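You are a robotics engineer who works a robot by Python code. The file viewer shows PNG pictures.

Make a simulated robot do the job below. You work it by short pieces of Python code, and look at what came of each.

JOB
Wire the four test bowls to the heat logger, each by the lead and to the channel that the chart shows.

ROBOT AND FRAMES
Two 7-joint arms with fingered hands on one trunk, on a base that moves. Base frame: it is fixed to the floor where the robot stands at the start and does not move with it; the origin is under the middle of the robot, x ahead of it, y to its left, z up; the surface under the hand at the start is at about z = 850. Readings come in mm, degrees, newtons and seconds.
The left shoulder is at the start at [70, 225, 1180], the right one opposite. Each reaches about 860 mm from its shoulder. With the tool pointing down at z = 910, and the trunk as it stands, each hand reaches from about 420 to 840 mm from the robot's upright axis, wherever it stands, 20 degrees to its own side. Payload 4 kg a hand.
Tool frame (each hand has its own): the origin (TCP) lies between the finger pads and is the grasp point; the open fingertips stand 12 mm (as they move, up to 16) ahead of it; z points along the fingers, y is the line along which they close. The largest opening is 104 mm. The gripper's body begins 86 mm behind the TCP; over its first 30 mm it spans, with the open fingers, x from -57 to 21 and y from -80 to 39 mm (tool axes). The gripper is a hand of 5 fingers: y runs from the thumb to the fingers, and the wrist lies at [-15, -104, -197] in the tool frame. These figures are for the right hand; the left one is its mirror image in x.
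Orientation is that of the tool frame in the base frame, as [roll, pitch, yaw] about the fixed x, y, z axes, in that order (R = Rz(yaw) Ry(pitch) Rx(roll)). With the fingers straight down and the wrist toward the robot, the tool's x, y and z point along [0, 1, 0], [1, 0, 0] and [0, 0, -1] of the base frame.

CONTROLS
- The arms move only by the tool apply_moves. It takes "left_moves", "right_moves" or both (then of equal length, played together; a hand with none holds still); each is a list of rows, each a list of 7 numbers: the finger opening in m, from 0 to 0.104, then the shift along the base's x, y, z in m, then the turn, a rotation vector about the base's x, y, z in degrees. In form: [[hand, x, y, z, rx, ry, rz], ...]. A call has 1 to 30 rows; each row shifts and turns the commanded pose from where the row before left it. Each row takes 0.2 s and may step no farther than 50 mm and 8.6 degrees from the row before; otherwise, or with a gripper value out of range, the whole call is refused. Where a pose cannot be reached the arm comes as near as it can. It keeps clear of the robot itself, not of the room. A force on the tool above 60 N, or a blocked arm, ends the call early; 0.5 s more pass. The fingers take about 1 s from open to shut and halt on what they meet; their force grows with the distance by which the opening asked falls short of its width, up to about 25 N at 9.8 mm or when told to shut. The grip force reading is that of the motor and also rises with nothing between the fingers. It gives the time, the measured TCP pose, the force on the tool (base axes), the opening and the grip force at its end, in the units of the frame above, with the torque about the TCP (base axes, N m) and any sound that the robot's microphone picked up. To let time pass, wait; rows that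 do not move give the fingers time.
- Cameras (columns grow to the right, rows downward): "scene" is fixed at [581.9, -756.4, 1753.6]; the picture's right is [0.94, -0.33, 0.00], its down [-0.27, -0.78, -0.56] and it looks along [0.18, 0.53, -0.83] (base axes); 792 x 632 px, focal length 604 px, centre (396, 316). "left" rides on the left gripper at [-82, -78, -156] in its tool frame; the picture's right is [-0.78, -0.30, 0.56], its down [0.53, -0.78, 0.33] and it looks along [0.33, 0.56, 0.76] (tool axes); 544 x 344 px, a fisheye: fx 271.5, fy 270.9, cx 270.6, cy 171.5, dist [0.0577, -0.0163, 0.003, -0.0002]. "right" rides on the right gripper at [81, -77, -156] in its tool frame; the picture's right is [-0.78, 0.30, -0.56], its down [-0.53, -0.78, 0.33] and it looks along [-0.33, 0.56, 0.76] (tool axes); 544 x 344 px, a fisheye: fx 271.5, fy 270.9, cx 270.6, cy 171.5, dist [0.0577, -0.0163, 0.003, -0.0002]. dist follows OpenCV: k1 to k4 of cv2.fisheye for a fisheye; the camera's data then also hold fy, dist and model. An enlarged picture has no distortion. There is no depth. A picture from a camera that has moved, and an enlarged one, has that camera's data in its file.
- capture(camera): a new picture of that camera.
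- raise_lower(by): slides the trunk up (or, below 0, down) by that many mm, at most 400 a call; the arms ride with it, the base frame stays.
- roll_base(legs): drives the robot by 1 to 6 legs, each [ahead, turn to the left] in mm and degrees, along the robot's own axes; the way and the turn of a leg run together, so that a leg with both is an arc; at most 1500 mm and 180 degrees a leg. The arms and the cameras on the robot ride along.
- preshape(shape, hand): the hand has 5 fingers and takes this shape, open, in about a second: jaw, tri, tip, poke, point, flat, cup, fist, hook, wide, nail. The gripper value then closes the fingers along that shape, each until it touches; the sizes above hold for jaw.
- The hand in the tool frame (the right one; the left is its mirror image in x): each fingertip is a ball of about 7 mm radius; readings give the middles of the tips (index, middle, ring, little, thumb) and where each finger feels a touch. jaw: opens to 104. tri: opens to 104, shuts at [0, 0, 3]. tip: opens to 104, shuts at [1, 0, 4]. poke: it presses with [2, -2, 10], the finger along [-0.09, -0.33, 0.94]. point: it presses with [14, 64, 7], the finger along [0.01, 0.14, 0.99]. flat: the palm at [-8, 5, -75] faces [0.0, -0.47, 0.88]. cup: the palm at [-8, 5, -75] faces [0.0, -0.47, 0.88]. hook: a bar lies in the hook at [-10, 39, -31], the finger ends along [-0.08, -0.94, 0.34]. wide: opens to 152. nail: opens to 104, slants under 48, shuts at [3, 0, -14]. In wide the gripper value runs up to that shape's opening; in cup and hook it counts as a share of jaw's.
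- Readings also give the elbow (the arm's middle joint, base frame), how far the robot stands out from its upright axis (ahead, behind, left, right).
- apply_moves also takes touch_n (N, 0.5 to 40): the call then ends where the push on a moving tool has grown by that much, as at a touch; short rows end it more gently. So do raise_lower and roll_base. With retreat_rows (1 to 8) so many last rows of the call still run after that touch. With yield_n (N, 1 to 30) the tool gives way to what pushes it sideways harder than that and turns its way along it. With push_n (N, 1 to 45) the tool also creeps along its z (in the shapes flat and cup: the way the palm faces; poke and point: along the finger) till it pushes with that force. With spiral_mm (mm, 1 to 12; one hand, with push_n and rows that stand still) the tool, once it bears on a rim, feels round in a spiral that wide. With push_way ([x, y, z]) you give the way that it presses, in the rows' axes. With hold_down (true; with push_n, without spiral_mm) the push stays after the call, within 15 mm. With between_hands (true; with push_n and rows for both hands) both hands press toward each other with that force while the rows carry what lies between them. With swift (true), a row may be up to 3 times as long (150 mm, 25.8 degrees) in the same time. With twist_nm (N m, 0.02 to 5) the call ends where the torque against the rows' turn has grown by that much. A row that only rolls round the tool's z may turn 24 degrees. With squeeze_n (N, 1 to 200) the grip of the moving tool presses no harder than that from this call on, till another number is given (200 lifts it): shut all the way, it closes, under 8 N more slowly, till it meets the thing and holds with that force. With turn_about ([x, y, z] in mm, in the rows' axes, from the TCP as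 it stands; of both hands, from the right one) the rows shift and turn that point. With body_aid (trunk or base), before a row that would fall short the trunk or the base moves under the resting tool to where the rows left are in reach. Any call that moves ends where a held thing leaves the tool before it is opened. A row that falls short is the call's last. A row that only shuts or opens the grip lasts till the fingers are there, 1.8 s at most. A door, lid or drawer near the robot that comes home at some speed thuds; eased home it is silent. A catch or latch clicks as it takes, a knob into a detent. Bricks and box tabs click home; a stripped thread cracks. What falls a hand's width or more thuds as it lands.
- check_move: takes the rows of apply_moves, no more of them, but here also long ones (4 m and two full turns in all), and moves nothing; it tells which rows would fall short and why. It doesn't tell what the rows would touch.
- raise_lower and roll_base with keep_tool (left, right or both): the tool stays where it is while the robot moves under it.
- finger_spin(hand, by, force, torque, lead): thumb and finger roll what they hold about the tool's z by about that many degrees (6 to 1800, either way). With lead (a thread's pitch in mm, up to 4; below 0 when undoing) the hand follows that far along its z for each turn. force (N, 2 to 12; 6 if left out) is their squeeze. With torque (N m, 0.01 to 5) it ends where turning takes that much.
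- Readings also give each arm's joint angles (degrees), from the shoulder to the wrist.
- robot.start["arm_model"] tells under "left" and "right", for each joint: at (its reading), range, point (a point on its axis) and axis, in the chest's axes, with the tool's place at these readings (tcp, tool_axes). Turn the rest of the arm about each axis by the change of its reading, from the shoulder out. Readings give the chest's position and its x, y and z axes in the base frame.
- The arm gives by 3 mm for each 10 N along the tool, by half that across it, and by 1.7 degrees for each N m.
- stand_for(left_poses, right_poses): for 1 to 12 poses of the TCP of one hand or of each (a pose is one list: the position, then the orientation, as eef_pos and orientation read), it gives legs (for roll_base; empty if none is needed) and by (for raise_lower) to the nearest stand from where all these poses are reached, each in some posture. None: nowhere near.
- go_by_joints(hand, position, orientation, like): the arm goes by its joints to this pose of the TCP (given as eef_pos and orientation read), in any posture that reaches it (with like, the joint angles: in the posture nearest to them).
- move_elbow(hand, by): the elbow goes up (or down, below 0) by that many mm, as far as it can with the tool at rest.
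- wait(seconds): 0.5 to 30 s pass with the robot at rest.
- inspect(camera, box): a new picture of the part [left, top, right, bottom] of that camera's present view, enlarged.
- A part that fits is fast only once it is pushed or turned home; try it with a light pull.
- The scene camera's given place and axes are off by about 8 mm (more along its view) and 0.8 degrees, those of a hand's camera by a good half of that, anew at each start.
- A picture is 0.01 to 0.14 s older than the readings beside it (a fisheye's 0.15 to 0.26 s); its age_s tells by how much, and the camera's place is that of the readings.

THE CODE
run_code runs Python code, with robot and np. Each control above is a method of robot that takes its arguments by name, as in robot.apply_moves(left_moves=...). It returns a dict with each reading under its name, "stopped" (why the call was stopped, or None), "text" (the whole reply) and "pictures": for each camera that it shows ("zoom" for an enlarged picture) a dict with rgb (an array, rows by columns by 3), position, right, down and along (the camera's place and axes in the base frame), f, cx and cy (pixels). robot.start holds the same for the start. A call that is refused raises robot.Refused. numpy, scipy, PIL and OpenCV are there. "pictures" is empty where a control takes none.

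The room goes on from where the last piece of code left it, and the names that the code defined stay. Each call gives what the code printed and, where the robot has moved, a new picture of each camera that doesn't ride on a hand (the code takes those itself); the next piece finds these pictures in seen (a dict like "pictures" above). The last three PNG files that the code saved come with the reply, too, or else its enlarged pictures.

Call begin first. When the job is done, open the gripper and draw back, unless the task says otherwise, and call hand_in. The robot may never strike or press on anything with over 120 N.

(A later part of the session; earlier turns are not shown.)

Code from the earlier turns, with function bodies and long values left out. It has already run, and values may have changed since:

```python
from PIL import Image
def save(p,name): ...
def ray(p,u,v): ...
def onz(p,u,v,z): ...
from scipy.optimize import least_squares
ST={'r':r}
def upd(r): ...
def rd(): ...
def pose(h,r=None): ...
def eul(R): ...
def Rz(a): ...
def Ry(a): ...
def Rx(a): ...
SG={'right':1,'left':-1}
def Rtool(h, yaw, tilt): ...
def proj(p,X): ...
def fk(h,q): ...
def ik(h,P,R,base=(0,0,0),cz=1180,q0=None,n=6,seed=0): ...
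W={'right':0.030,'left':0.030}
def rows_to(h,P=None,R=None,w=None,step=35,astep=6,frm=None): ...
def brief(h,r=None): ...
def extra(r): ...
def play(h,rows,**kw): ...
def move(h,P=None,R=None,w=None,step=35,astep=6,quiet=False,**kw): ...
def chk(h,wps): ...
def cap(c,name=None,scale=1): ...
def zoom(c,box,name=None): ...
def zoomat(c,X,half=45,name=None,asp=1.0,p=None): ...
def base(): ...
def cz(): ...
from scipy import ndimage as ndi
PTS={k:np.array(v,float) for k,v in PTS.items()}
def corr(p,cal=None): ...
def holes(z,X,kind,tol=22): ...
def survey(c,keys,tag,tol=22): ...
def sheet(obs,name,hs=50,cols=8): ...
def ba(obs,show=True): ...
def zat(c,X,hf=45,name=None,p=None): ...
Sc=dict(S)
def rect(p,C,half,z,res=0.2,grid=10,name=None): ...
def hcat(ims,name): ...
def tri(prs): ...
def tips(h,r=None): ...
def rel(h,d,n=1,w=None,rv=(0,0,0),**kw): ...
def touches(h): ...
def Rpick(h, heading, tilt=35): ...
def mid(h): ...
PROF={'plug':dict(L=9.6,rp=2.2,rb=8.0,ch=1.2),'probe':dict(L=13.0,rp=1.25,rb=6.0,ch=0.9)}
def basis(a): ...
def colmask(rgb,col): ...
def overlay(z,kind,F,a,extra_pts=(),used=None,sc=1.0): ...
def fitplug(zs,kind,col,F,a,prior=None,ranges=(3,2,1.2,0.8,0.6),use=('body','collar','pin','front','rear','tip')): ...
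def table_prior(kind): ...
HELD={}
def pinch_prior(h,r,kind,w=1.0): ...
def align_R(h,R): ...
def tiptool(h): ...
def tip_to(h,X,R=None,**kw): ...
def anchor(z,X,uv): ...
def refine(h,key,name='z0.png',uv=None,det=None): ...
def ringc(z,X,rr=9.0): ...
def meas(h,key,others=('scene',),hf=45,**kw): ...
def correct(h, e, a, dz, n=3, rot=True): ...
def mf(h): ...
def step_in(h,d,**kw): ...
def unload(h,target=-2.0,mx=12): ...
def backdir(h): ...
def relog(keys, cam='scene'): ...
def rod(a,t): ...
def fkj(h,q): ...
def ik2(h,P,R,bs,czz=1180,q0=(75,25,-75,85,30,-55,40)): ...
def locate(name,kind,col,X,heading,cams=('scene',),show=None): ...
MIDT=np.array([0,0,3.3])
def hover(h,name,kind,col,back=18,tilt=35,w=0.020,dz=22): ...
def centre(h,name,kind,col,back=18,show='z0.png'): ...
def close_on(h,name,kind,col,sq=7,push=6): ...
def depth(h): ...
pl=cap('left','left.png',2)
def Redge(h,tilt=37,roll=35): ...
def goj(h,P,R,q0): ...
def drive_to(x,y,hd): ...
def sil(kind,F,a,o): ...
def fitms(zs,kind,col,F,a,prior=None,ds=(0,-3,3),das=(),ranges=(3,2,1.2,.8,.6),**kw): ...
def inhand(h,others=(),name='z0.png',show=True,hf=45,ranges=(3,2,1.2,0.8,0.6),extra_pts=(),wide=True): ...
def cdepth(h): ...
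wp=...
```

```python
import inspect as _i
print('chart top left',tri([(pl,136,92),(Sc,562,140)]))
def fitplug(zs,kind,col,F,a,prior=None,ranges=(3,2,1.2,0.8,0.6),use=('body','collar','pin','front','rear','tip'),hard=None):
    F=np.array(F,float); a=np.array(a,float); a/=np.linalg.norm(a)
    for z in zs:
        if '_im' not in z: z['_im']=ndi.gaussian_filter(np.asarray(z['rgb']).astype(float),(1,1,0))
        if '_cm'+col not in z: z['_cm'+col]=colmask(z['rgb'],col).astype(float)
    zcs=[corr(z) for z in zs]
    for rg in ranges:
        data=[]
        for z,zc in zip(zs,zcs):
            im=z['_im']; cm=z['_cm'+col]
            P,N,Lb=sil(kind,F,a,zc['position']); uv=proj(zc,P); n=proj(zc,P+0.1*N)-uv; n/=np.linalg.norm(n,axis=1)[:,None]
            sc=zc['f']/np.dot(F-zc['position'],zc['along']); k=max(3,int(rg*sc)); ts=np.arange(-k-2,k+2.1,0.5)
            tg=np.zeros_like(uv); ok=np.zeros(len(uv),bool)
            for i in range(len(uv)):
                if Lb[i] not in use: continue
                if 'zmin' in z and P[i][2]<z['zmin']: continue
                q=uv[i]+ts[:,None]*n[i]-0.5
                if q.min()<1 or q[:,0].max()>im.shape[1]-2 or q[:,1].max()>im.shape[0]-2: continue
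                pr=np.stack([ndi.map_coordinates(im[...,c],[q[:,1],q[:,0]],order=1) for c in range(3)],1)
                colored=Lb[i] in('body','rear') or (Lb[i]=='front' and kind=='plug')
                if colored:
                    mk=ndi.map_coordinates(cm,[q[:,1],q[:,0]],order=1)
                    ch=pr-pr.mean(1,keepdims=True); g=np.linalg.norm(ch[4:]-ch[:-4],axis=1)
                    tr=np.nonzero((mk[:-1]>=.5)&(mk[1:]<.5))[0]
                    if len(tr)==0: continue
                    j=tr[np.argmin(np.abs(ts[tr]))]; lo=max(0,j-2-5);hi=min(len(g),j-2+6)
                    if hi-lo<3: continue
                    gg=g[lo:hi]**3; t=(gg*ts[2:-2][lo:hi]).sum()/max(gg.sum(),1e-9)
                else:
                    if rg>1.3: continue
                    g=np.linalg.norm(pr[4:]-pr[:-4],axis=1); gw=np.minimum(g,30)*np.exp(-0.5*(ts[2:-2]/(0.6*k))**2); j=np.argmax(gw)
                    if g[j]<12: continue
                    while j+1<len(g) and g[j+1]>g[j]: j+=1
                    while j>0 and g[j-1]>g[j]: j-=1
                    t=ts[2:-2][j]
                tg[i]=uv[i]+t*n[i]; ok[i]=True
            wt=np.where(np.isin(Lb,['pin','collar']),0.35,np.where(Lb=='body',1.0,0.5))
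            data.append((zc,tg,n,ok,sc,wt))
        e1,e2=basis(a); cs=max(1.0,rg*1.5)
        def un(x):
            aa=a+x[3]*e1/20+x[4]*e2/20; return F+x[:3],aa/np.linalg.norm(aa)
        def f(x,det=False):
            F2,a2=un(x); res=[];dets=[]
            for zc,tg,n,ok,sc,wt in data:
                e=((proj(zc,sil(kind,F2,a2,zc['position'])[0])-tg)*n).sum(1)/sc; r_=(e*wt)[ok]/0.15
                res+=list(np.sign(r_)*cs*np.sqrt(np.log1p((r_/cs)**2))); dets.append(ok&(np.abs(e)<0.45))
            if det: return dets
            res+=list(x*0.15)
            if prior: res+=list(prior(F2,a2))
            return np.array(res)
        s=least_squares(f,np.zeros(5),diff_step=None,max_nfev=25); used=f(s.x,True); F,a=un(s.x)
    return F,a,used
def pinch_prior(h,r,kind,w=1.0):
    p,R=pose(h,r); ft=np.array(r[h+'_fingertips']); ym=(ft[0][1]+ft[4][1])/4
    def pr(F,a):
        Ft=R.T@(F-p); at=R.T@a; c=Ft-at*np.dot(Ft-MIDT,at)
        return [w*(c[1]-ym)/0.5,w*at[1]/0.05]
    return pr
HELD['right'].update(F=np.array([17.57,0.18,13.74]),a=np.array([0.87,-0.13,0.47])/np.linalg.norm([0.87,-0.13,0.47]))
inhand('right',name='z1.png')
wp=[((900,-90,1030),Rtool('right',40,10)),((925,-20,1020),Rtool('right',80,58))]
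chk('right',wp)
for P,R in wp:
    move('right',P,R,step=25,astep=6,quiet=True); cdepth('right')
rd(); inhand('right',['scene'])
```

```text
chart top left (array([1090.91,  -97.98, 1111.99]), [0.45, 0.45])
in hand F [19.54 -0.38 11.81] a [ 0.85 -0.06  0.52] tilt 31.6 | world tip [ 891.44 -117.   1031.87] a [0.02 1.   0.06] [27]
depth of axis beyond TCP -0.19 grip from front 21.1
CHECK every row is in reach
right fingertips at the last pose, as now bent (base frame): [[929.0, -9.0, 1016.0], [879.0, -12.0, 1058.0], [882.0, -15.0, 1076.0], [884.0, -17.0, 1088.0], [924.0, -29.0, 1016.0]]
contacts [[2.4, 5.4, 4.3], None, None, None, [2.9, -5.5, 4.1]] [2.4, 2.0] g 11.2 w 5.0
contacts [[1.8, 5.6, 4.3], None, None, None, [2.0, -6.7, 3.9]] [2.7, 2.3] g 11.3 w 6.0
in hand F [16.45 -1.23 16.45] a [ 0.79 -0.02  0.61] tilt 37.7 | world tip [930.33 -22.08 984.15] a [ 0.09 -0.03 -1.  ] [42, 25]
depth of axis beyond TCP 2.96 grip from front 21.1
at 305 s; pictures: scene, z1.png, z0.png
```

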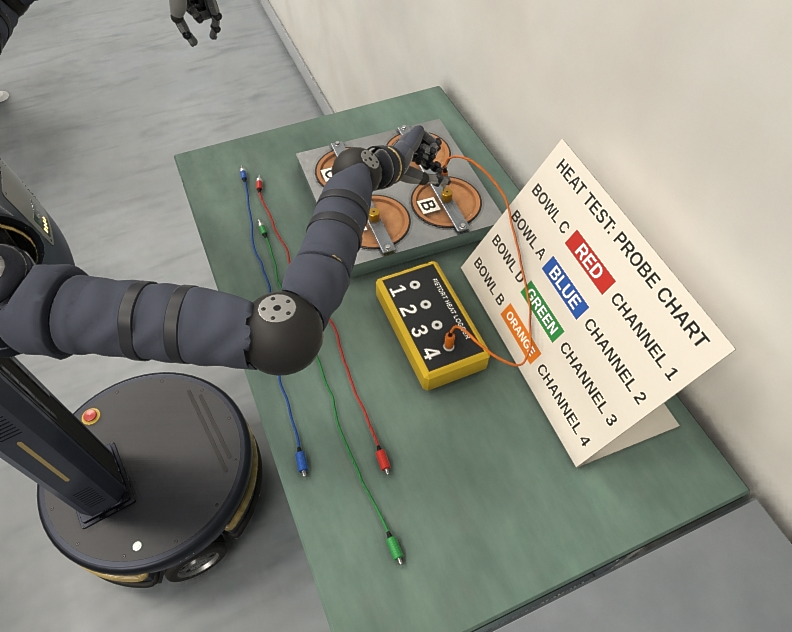

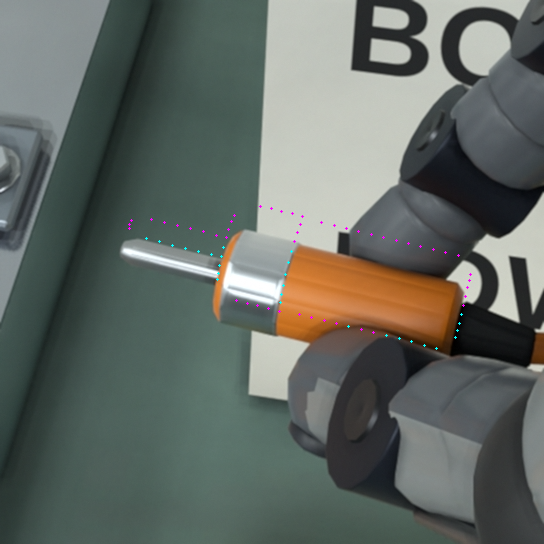

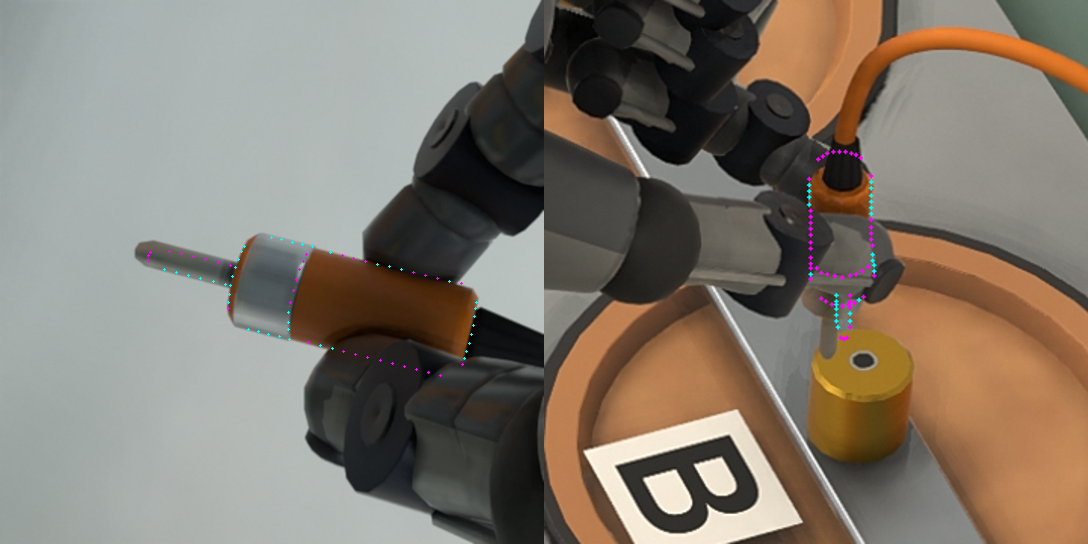

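```python
def campose(h,C,yaw,tilt):
    R=Rtool(h,yaw,tilt); return np.array(C,float)-R@np.array([SG[h]*81.5,-77.5,-156]),R
for yaw in (-120,-105,-90):
    P,R=campose('left',(740,340,1040),yaw,50); m,q,pts=ik2('left',P,R,base(),cz(),q0=(75,25,-75,85,30,-55,-30)); print(yaw,P,round(m),q.round(0),pts[3].round(0))
P,R=campose('left',(740,340,1040),-105,50)
chk('left',[(P+[-80,40,60],Rtool('left',-50,30)),(P,R)])
move('left',P+[-80,40,60],Rtool('left',-50,30),step=45,astep=8,quiet=True); move('left',P,R,step=45,astep=8); rd()
p,R=pose('right'); Fw=p+R@HELD['right']['F']
zs=[zat('right',Fw,45),zat('left',Fw,45),zat('scene',Fw,52)]
hcat(zs[:2],'z0.png'); cap('left','left.png',2)
```

```text
-120 [ 850.11  186.94 1002.16] 38 [  75.   17.  -57.   43.  114.  -75. -134.] [ 472.  368. 1108.]
-105 [ 885.97  220.65 1002.16] 42 [  75.   19.  -58.   44.  111.  -64. -125.] [ 468.  376. 1109.]
-90 [ 911.89  262.5  1002.16] 44 [  76.   21.  -62.   46.  106.  -52. -113.] [ 462.  387. 1113.]
CHECK every row is in reach
left fingertips at the last pose, as now bent (base frame): [[884.0, 201.0, 1000.0], [857.0, 232.0, 1038.0], [861.0, 234.0, 1057.0], [864.0, 235.0, 1070.0], [893.0, 239.0, 1000.0]]
left pos [885.6, 216.4, 1004.7] ori [179.4, -50.2, -14.3] F [0.6, 0.1, -1.7] w 23.3 g 0.1 q [73.0, 17.0, -51.0, 45.0, 104.0, -66.0, -124.0] elb [470.0, 372.0, 1102.0] stop None
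   err 5.0 0.5
at 310 s; pictures: scene, z0.png, left.png
```

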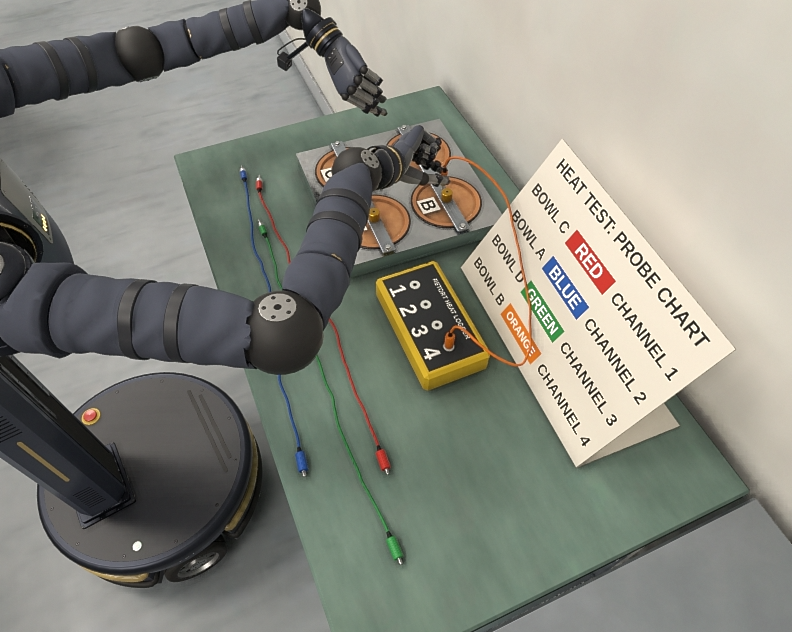

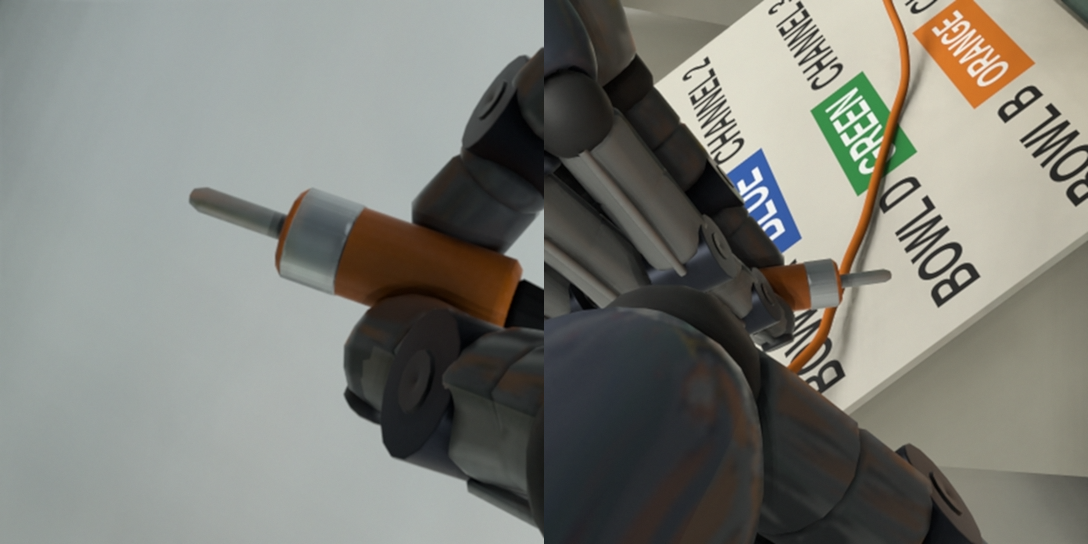

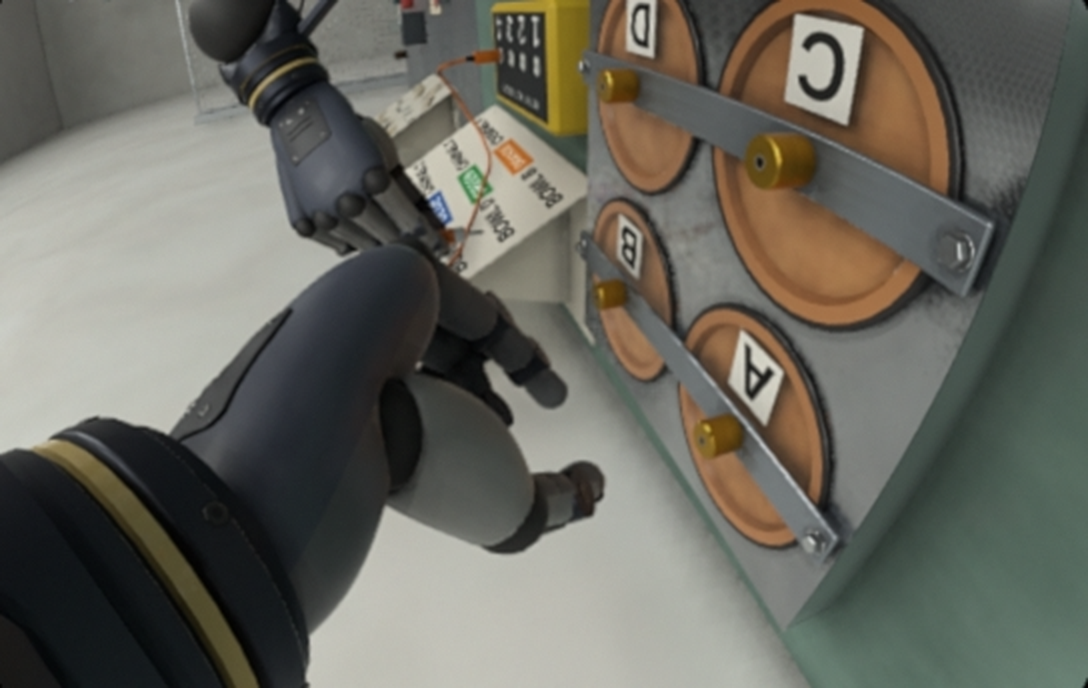

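```python
T,e=tri([(zs[0],190,196),(zs[1],347,276)]); C_,e2=tri([(zs[0],321,241),(zs[1],280,284)]); print(T,e,C_,e2,np.linalg.norm(T-C_))
a=(T-C_)/np.linalg.norm(T-C_); PROF['probe']['rp']=1.45
F,a,used=fitplug(zs[:2],'probe','o',C_+4.6*a,a,ranges=(1.2,.8,.6,.5)); print(F,a,(T-F)@a)
p,R=pose('right'); HELD['right'].update(F=R.T@(F-p),a=R.T@a); print(HELD['right']['F'],HELD['right']['a']); depth('right')
hcat([overlay(zs[0],'probe',F,a,(),used[0]),overlay(zs[1],'probe',F,a,(),used[1],sc=2).crop((330,290,874,834)),overlay(zs[2],'probe',F,a,sc=2).crop((600,400,1000,944))],'z0.png')
```

```text
[928.13 -18.06 981.77] [1.06, 1.06] [927.89 -18.88 999.9 ] [1.49, 1.49] 18.151832772177876
[927.63 -18.77 995.33] [-0.    0.04 -1.  ] 13.582777799588099
[19.47  1.47 14.62] [0.85 0.04 0.53]
depth of axis beyond TCP 2.17 grip from front 22.6
at 310 s; pictures: z0.png
```

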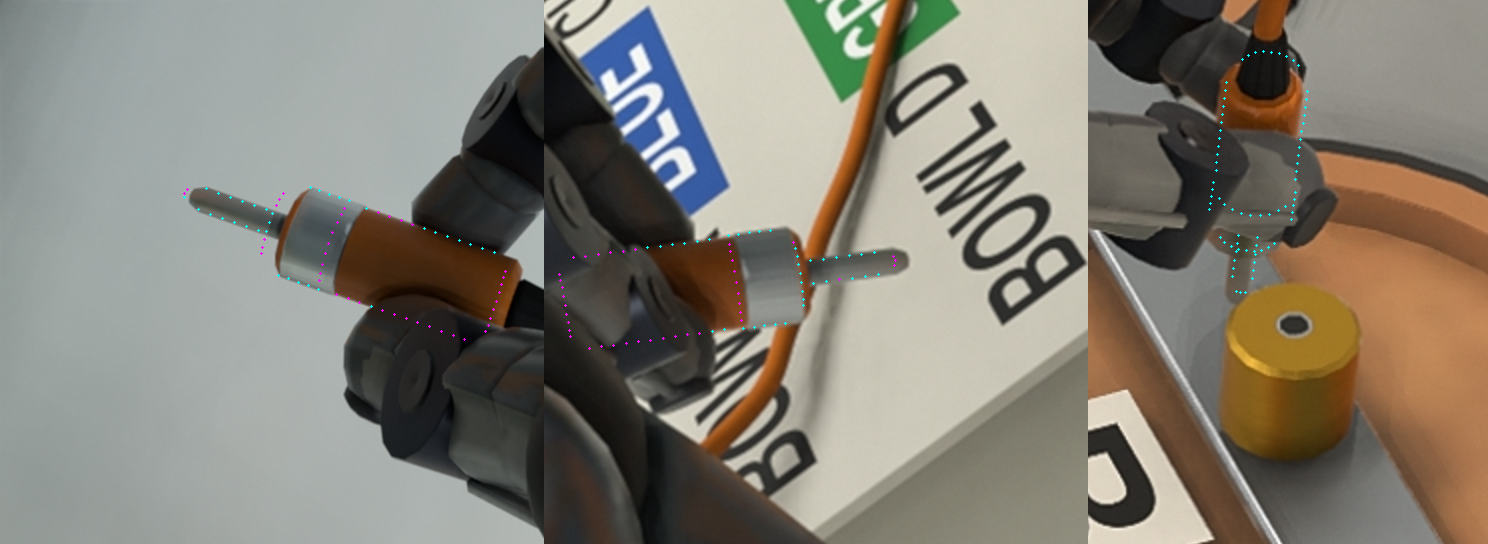

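```python
PROF['probe']['L']=13.8; PROF['probe']['rp']=1.5
HELD['right']['F']=np.array([18.2,0.3,14.2])
tip_to('right',PTS['B']+[0,0,35],step=15,quiet=True)
tip_to('right',PTS['B']+[0,0,8],step=8); rd(); cdepth('right')
def brassc(z,X):
    d=holes(z,X,'brass',5)
    if d: return d[1],d[2]
    print('no hole found in',z['cam']); return proj(corr(z),X)[0],0
def views(h,key,cams,hf=45):
    H=HELD[h]; p,R=pose(h); F=p+R@H['F']
    H['zs']=[zat(c,(F+PTS[key])/2+[0,0,3],52 if c=='scene' else hf) for c in cams]; return H['zs']
def crop_about(z,X,I,sc,size=544):
    u,v=proj(corr(z),X)[0]*sc; u=np.clip(u,size/2,I.width-size/2); v=np.clip(v,size/2,I.height-size/2)
    return I.crop((int(u-size/2),int(v-size/2),int(u+size/2),int(v+size/2)))
def refine2(h,key,name='z0.png',uvs={},nfit=2,wide=True,ranges=(2,1.2,.8,.6,.5),shifts={}):
    H=HELD[h]; p,R=pose(h); X=PTS[key]; zs=[]; shs={}
    for z in H['zs']:
        c=z['cam']
        if c!='scene':
            if c in shifts: sh=np.array(shifts[c]); z=dict(z); z['position']=np.array(z['position'])+sh
            else:
                u,sc=(uvs[c],0) if c in uvs else (ringc if key in '1234' else brassc)(z,X)
                z,sh=anchor(z,X,u); print('anchor',c,np.round(u,1),round(sc,1),sh)
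            shs[c]=sh
        z=dict(z); z['zmin']=X[2]+0.5; zs.append(z)
    F=p+R@H['F']+shs[h]; a=R@H['a']; pp=pinch_prior(h,ST['r'],H['kind'],0.3)
    F,a,used=fitms(zs[:nfit],H['kind'],H['col'],F,a,lambda F,a:pp(F-shs[h],a),ds=(0,-2,2) if wide else (0,),ranges=ranges)
    tip=F+a*PROF[H['kind']]['L']; print('tip-hole',tip-X,'a',a.round(3),[int(u.sum()) for u in used])
    H['F']=R.T@(F-shs[h]-p); H['a']=R.T@a; H['shs']=shs; depth(h); ims=[]
    for i,z in enumerate(zs):
        sc=1 if z['cam']==h else 2
        I=overlay(z,H['kind'],F,a,[X,[tip[0],tip[1],X[2]]],used[i] if i<nfit else None,sc=sc); ims.append(crop_about(z,X+[0,0,12],I,sc,520))
    hcat(ims,name); return tip-X,a
views('right','B',['right','left','scene']); e,a=refine2('right','B')
```

```text
right pos [958.9, 40.3, 986.0] ori [-175.5, 58.1, 174.0] F [0.0, 0.7, -0.3] w 7.9 g 11.1 q [85.0, 28.0, -96.0, 73.0, 35.0, -32.0, -9.0] elb [610.0, -280.0, 1155.0] stop None
   err 3.0 0.1
right pos [963.1, 37.9, 957.4] ori [-175.5, 58.2, 174.0] F [0.1, -0.9, 1.0] w 6.6 g 11.5 q [82.0, 27.0, -95.0, 71.0, 31.0, -30.0, -8.0] elb [606.0, -281.0, 1135.0] stop None
   err 2.3 0.1
contacts [[1.6, 6.4, 4.1], None, None, None, [0.5, -6.0, 2.9]] [2.6, 2.2] g 11.3 w 6.6
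no hole found in right
anchor right [183.6 223.4] 0 [ 0. -0. -0.]
anchor left [326.3 267.3] 2.0 [-1.   -1.03  0.6 ]
tip-hole [ 0.49 -2.47  8.22] a [-0.01 -0.06 -1.  ] [53, 23]
depth of axis beyond TCP 1.46 grip from front 21.3
at 313 s; pictures: scene, z0.png
```

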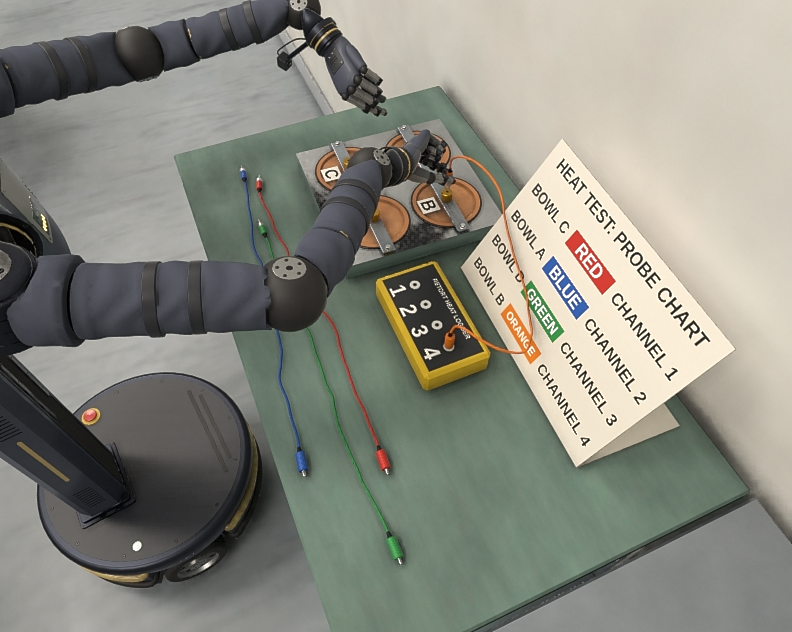

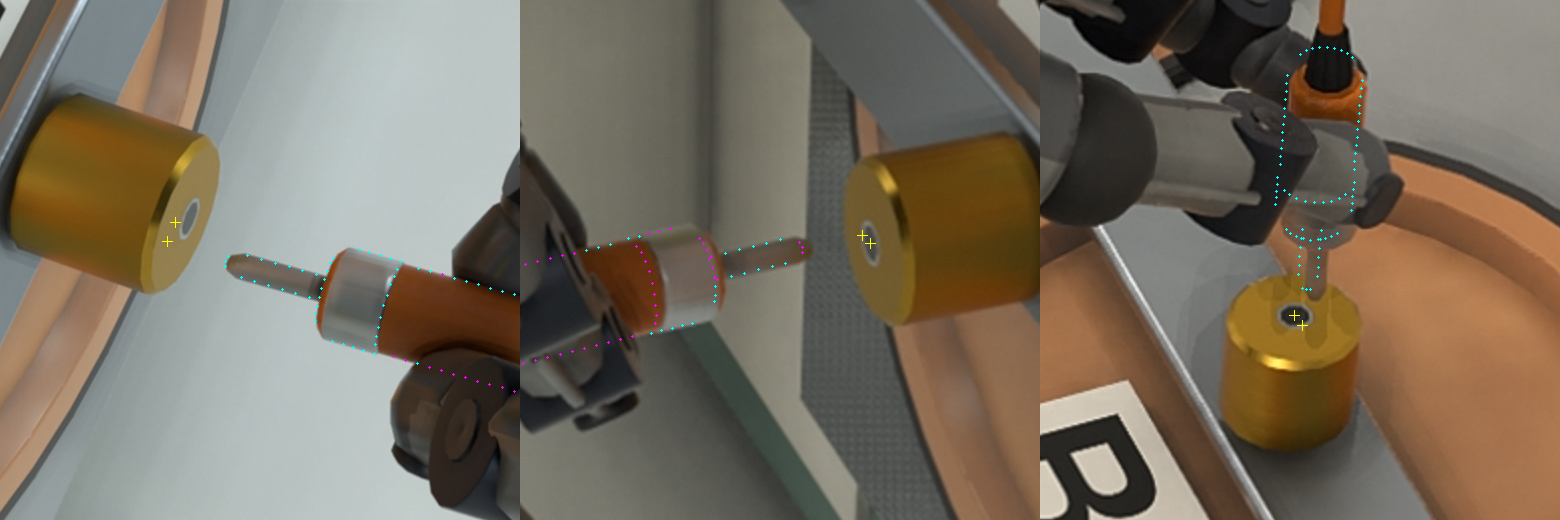

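```python
def brassc(z,X,rr=2.7):
    zc=corr(z); uv=proj(zc,X)[0]; s=z['f']/np.dot(X-zc['position'],zc['along'])
    rgb=np.asarray(z['rgb']).astype(float); g=ndi.gaussian_filter((rgb[...,0]-rgb[...,2])/(rgb[...,0]+10),0.8)
    th=np.linspace(0,2*np.pi,32,endpoint=False); qe=proj(zc,X+rr*np.c_[np.cos(th),np.sin(th),0*th])
    t=np.roll(qe,-1,0)-np.roll(qe,1,0); nrm=np.c_[t[:,1],-t[:,0]]; nrm/=np.linalg.norm(nrm,axis=1)[:,None]
    if (nrm*(qe-uv)).sum()<0: nrm=-nrm
    qo=qe-.5+1.5*nrm; qi=qe-.5-1.2*nrm
    k=int(3.5*s); D=np.stack(np.meshgrid(np.arange(-k,k+1,.5),np.arange(-k,k+1,.5)),-1).reshape(-1,1,2)
    f=lambda q:ndi.map_coordinates(g,[(q+D)[...,1],(q+D)[...,0]],order=1,mode='nearest')
    sc=np.clip(f(qo)-f(qi),-.2,.6).mean(1); j=np.argmax(sc)
    return uv+D[j,0],100*sc[j]
e,a=refine2('right','B')
```

```text
anchor right [197.6 218.9] 25.6 [-0.13 -1.2  -1.42]
anchor left [326.2 267.1] 27.9 [-0.98 -1.01  0.59]
tip-hole [ 1.3  -3.41  6.71] a [-0.   -0.06 -1.  ] [54, 44]
depth of axis beyond TCP 2.13 grip from front 21.4
at 313 s; pictures: z0.png
```

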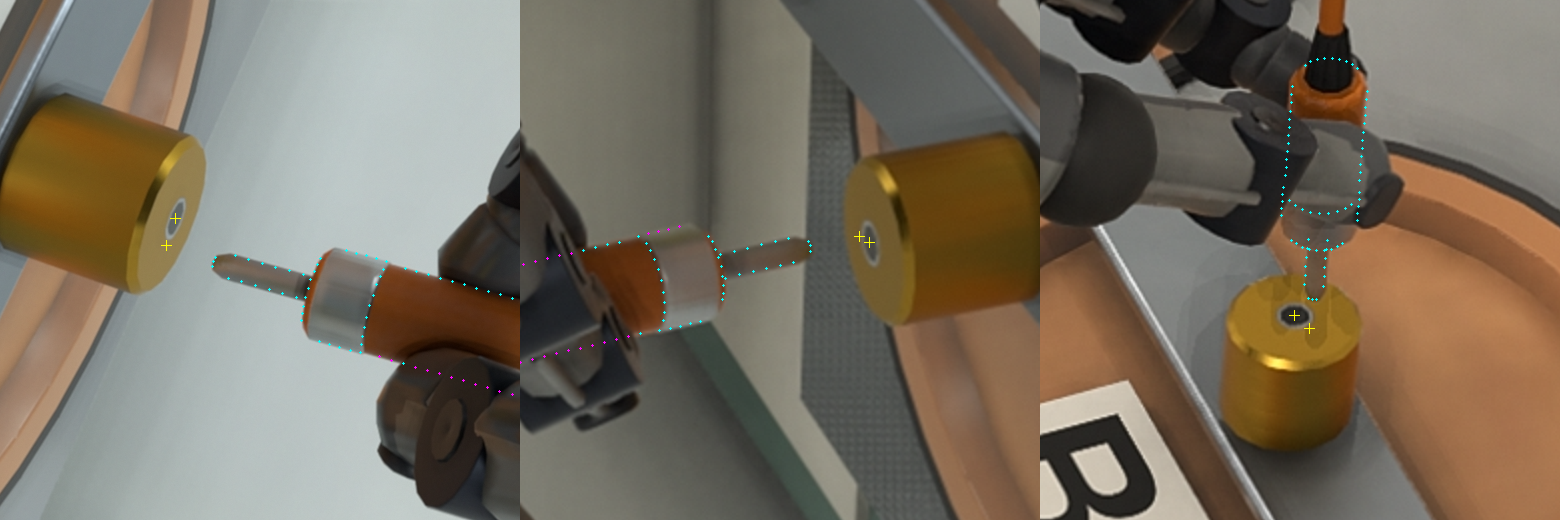

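```python
correct('right',e,a,-4); rd(); brief('right')
views('right','B',['right','left','scene']); e,a=refine2('right','B')
```

```text
right pos [960.4, 38.9, 953.0] ori [178.3, 58.1, 168.5] F [0.12, -0.39, -0.14] w 6.6 g 11.5 q [79.0, 28.0, -92.0, 72.0, 26.0, -28.0, -4.0] elb [606.0, -285.0, 1127.0] stop None
anchor right [213.6 230.4] 22.5 [-0.05 -1.58 -1.74]
anchor left [314.3 273.7] 27.1 [-0.98 -1.01  0.59]
tip-hole [-0.19 -0.82  1.82] a [ 0.   -0.01 -1.  ] [55, 42]
depth of axis beyond TCP 2.73 grip from front 21.3
at 315 s; pictures: scene, z0.png
```

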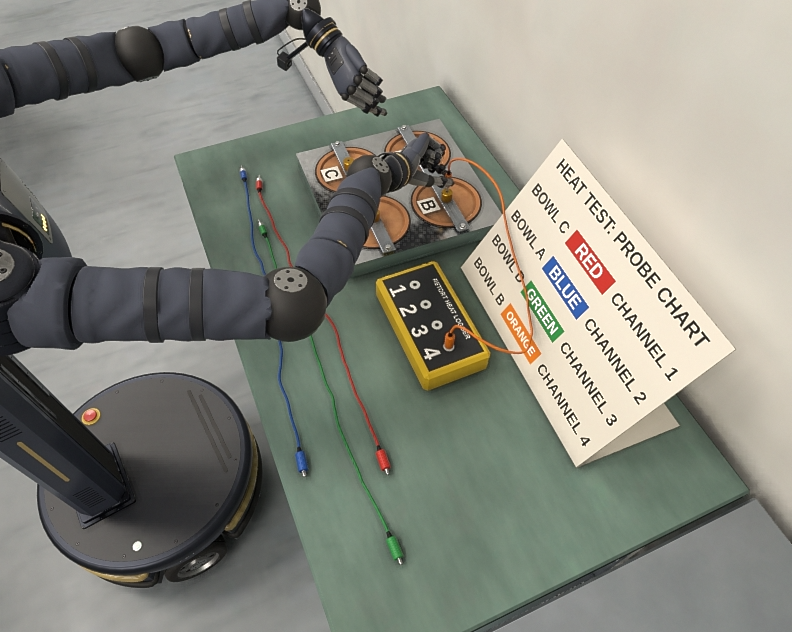

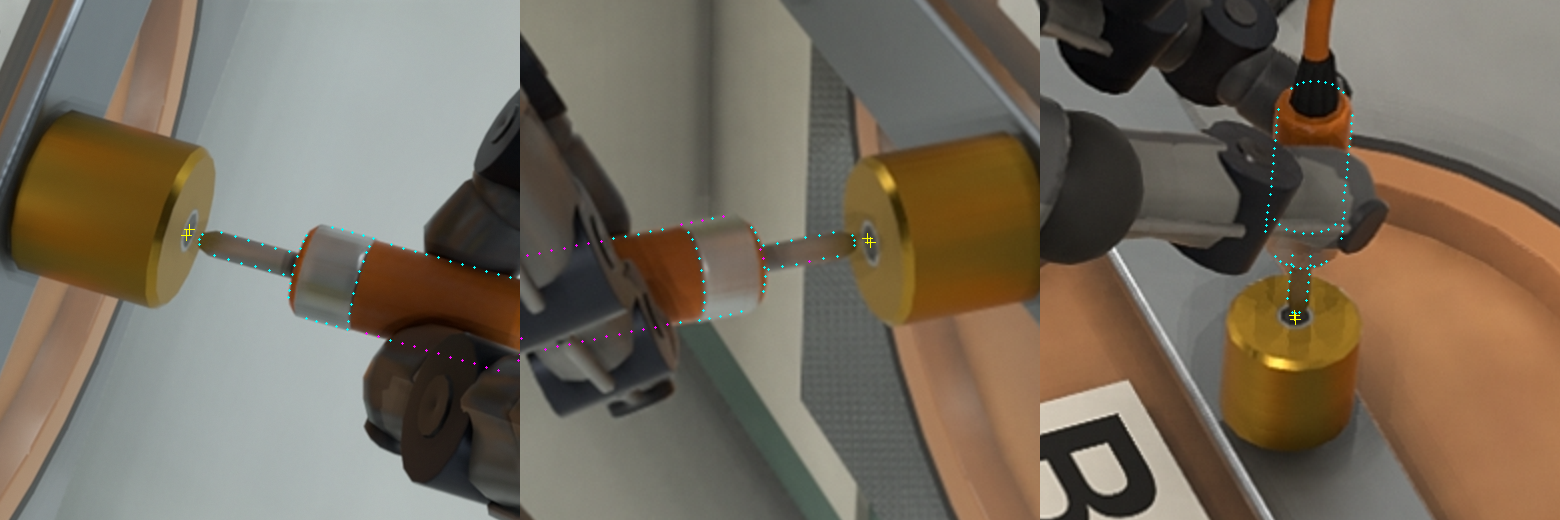

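```python
rel('right',(0.2,0.8,-0.5),n=1)
rel('right',(0,0,-7),n=7,touch_n=3); rd(); brief('right'); cdepth('right')
views('right','B',['right','left','scene']); e,a=refine2('right','B',shifts={'left':HELD['right']['shs']['left']})
```

```text
right pos [961.7, 39.1, 946.0] ori [178.4, 58.2, 168.7] F [-0.35, 0.26, 1.87] w 7.8 g 18.0 q [78.0, 28.0, -92.0, 71.0, 25.0, -28.0, -4.0] elb [606.0, -284.0, 1118.0] stop None
contacts [[0.1, 6.2, 3.0], None, None, None, [1.3, -5.6, 3.1]] [2.5, 1.9] g 18.0 w 7.8
anchor right [240.5 240.3] 13.2 [-0.19 -1.08 -2.05]
tip-hole [-0.13 -0.01 -3.51] a [ 0.   -0.03 -1.  ] [52, 33]
depth of axis beyond TCP 1.6 grip from front 19.3
at 317 s; pictures: scene, z0.png
```

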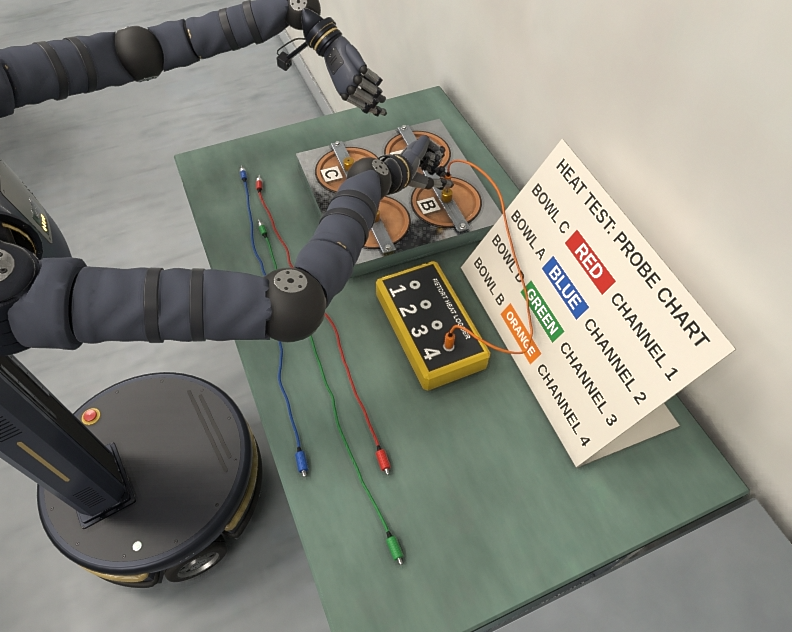

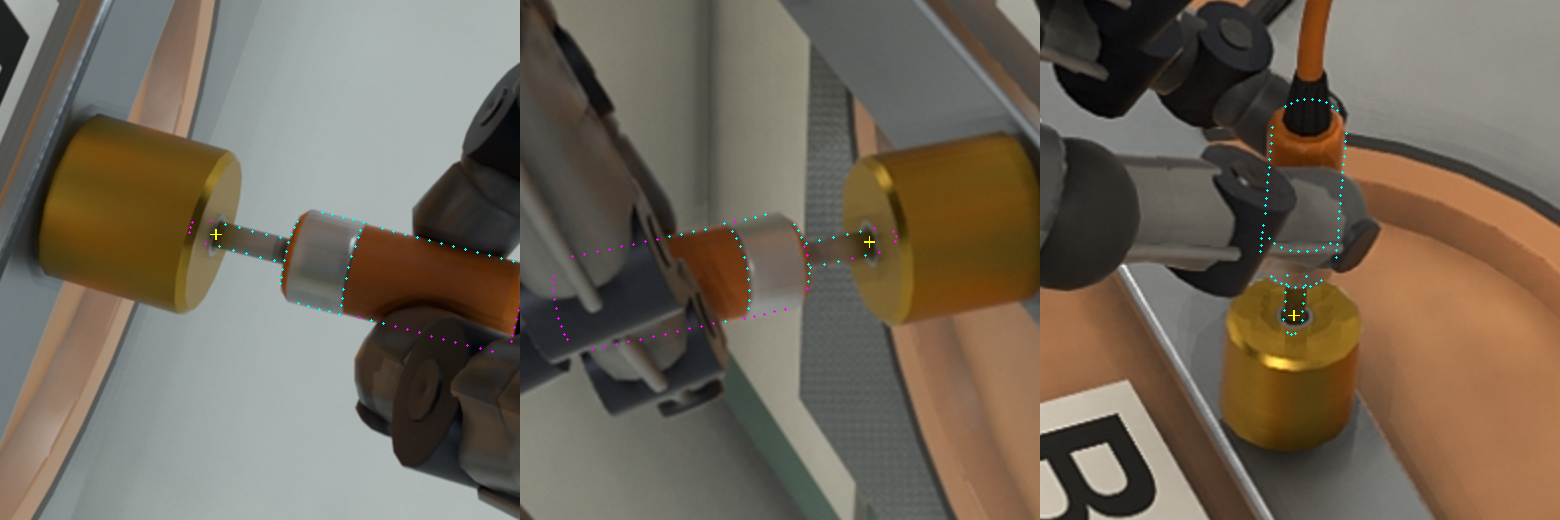

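```python
def push_steps(h,n,dz=2.5,fmax=13,lat=(0,0)):
    for i in range(n):
        r=step_in(h,(lat[0],lat[1],-dz))
        if 'snap' in r['text'] or 'click' in r['text'] or mf(h)[2]>fmax or r['stopped']: break
push_steps('right',4)
cdepth('right')
views('right','B',['right','left','scene']); e,a=refine2('right','B',shifts={'left':HELD['right']['shs']['left']})
```

```text
z [961.2  39.  943.5] F [-0.47 -0.39  2.82] w 5.4 g 25.5
z [960.5  39.2 941.1] F [-0.42 -1.09  3.94] w 5.4 g 25.1
z [960.9  38.6 941.1] F [0.25 0.45 6.28] w 5.4 g 24.9
z [960.7  38.7 940.7] F [0.26 0.1  7.12] w 5.3 g 24.7
contacts [[1.4, 7.3, 4.4], None, None, None, [0.4, -5.3, 2.4]] [3.0, 1.8] g 24.7 w 5.3
anchor right [258.1 280.3] 13.6 [-1.24  2.14 -4.33]
tip-hole [ -3.87   2.75 -12.42] a [-0.01 -0.02 -1.  ] [45, 8]
depth of axis beyond TCP 0.23 grip from front 20.7
at 322 s; pictures: scene, z0.png
```

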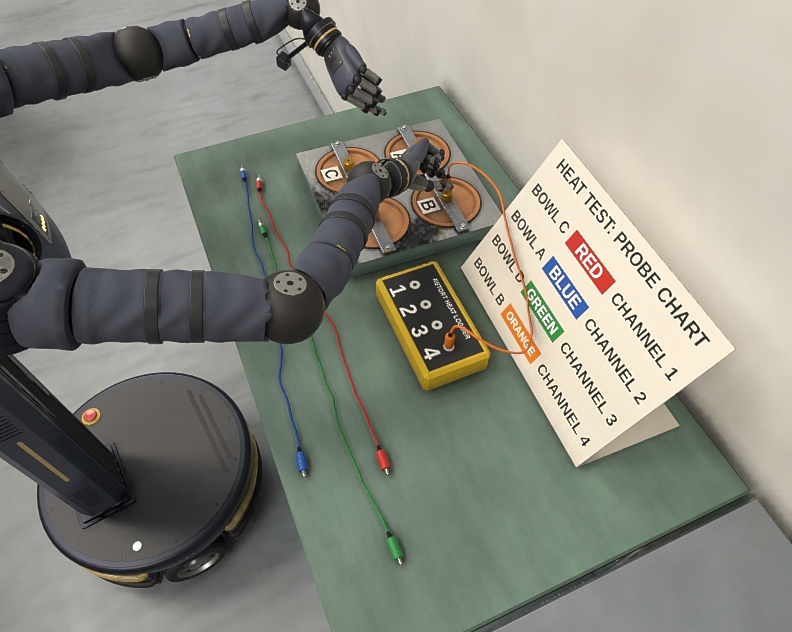

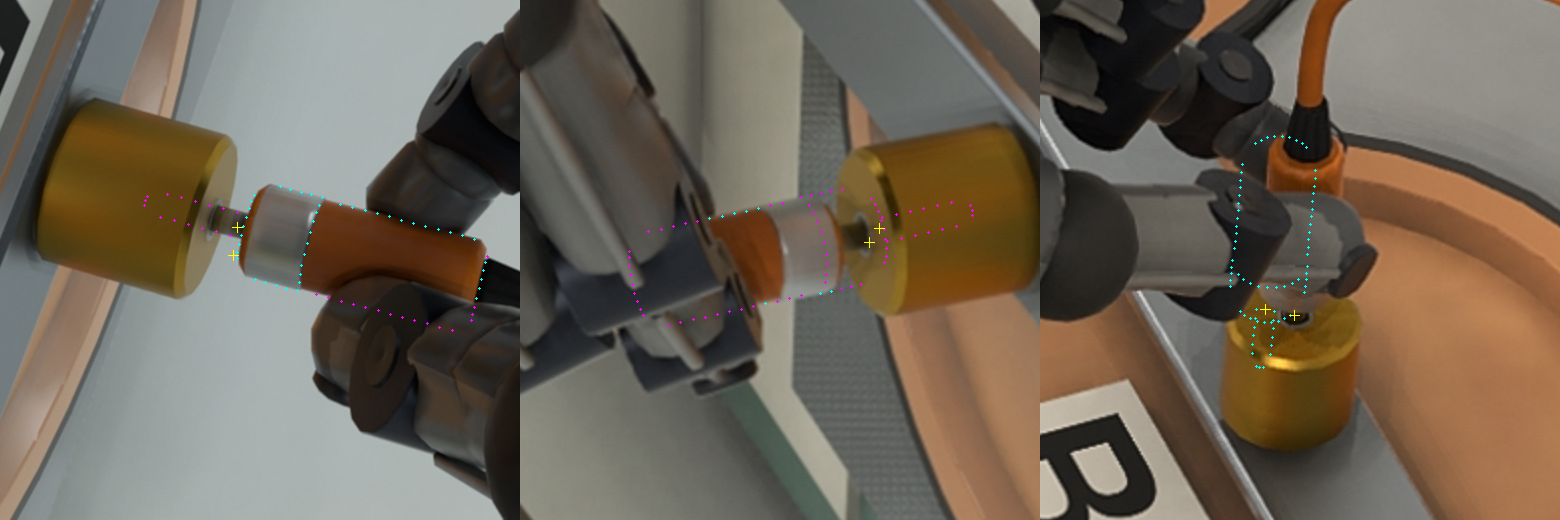

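```python
def look(h,key,cams,name='z0.png'):
    X=PTS[key]; ims=[]
    for c in cams:
        z=zat(c,X+[0,0,12],52 if c=='scene' else 45); sc=1 if c==h else 2
        I=overlay(z,None,None,None,sc=sc); ims.append(crop_about(z,X+[0,0,12],I,sc,520))
    hcat(ims,name)
push_steps('right',6)
step_in('right',(0,0,-2.5))
cdepth('right'); look('right','B',['right','left','scene'])
```

```text
z [960.   39.1 939.1] F [-0.26  0.09  9.66] w 5.3 g 25.2
  >> heard: snap
z [961.1  39.2 935.9] F [ 0.44 -0.56  8.15] w 5.3 g 24.6
z [961.4  39.1 935.4] F [-0.18 -1.73 10.64] w 5.3 g 25.2
contacts [[0.8, 5.7, 4.8], None, None, None, [-0.1, -5.0, 2.9]] [3.7, 2.5] g 25.2 w 5.3
at 325 s; pictures: scene, z0.png
```

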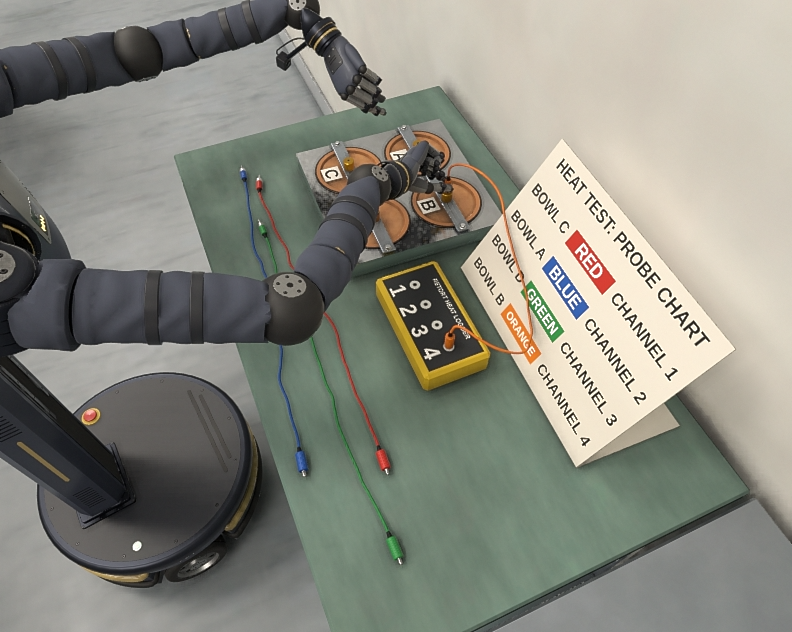

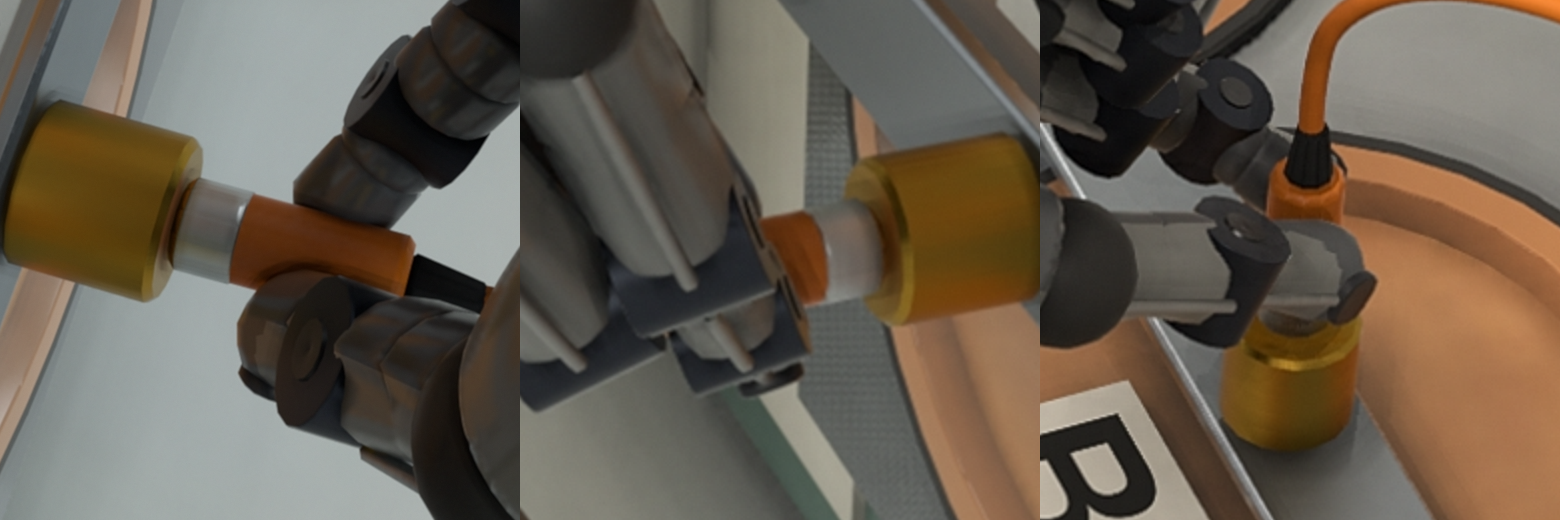

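```python
def release(h,w=0.024,back=35):
    f=mf(h)[2]; up=max(0,(f-2.0)*0.75)
    rows=[[0.0,0,0,up/2000,0,0,0]]*2+[[0.0,0,0,0,0,0,0]]+[[w,0,0,0,0,0,0]]*3
    W[h]=w; play(h,rows); brief(h)
    b=backdir(h); rel(h,b*back+[0,0,4],n=5); rd(); brief(h); print(touches(h))
release('right')
look('right','B',['right','left','scene'])
```

```text
right pos [961.4, 39.7, 936.1] ori [178.2, 58.1, 168.6] F [-0.1, -0.08, 1.23] w 24.0 g 0.0 q [76.0, 27.0, -91.0, 70.0, 24.0, -27.0, -4.0] elb [602.0, -281.0, 1114.0] stop None
right pos [927.4, 44.5, 937.5] ori [178.2, 58.1, 168.5] F [0.3, -0.25, 0.19] w 24.0 g 0.2 q [75.0, 30.0, -90.0, 80.0, 19.0, -34.0, 1.0] elb [599.0, -299.0, 1111.0] stop None
{}
at 330 s; pictures: scene, z0.png
```

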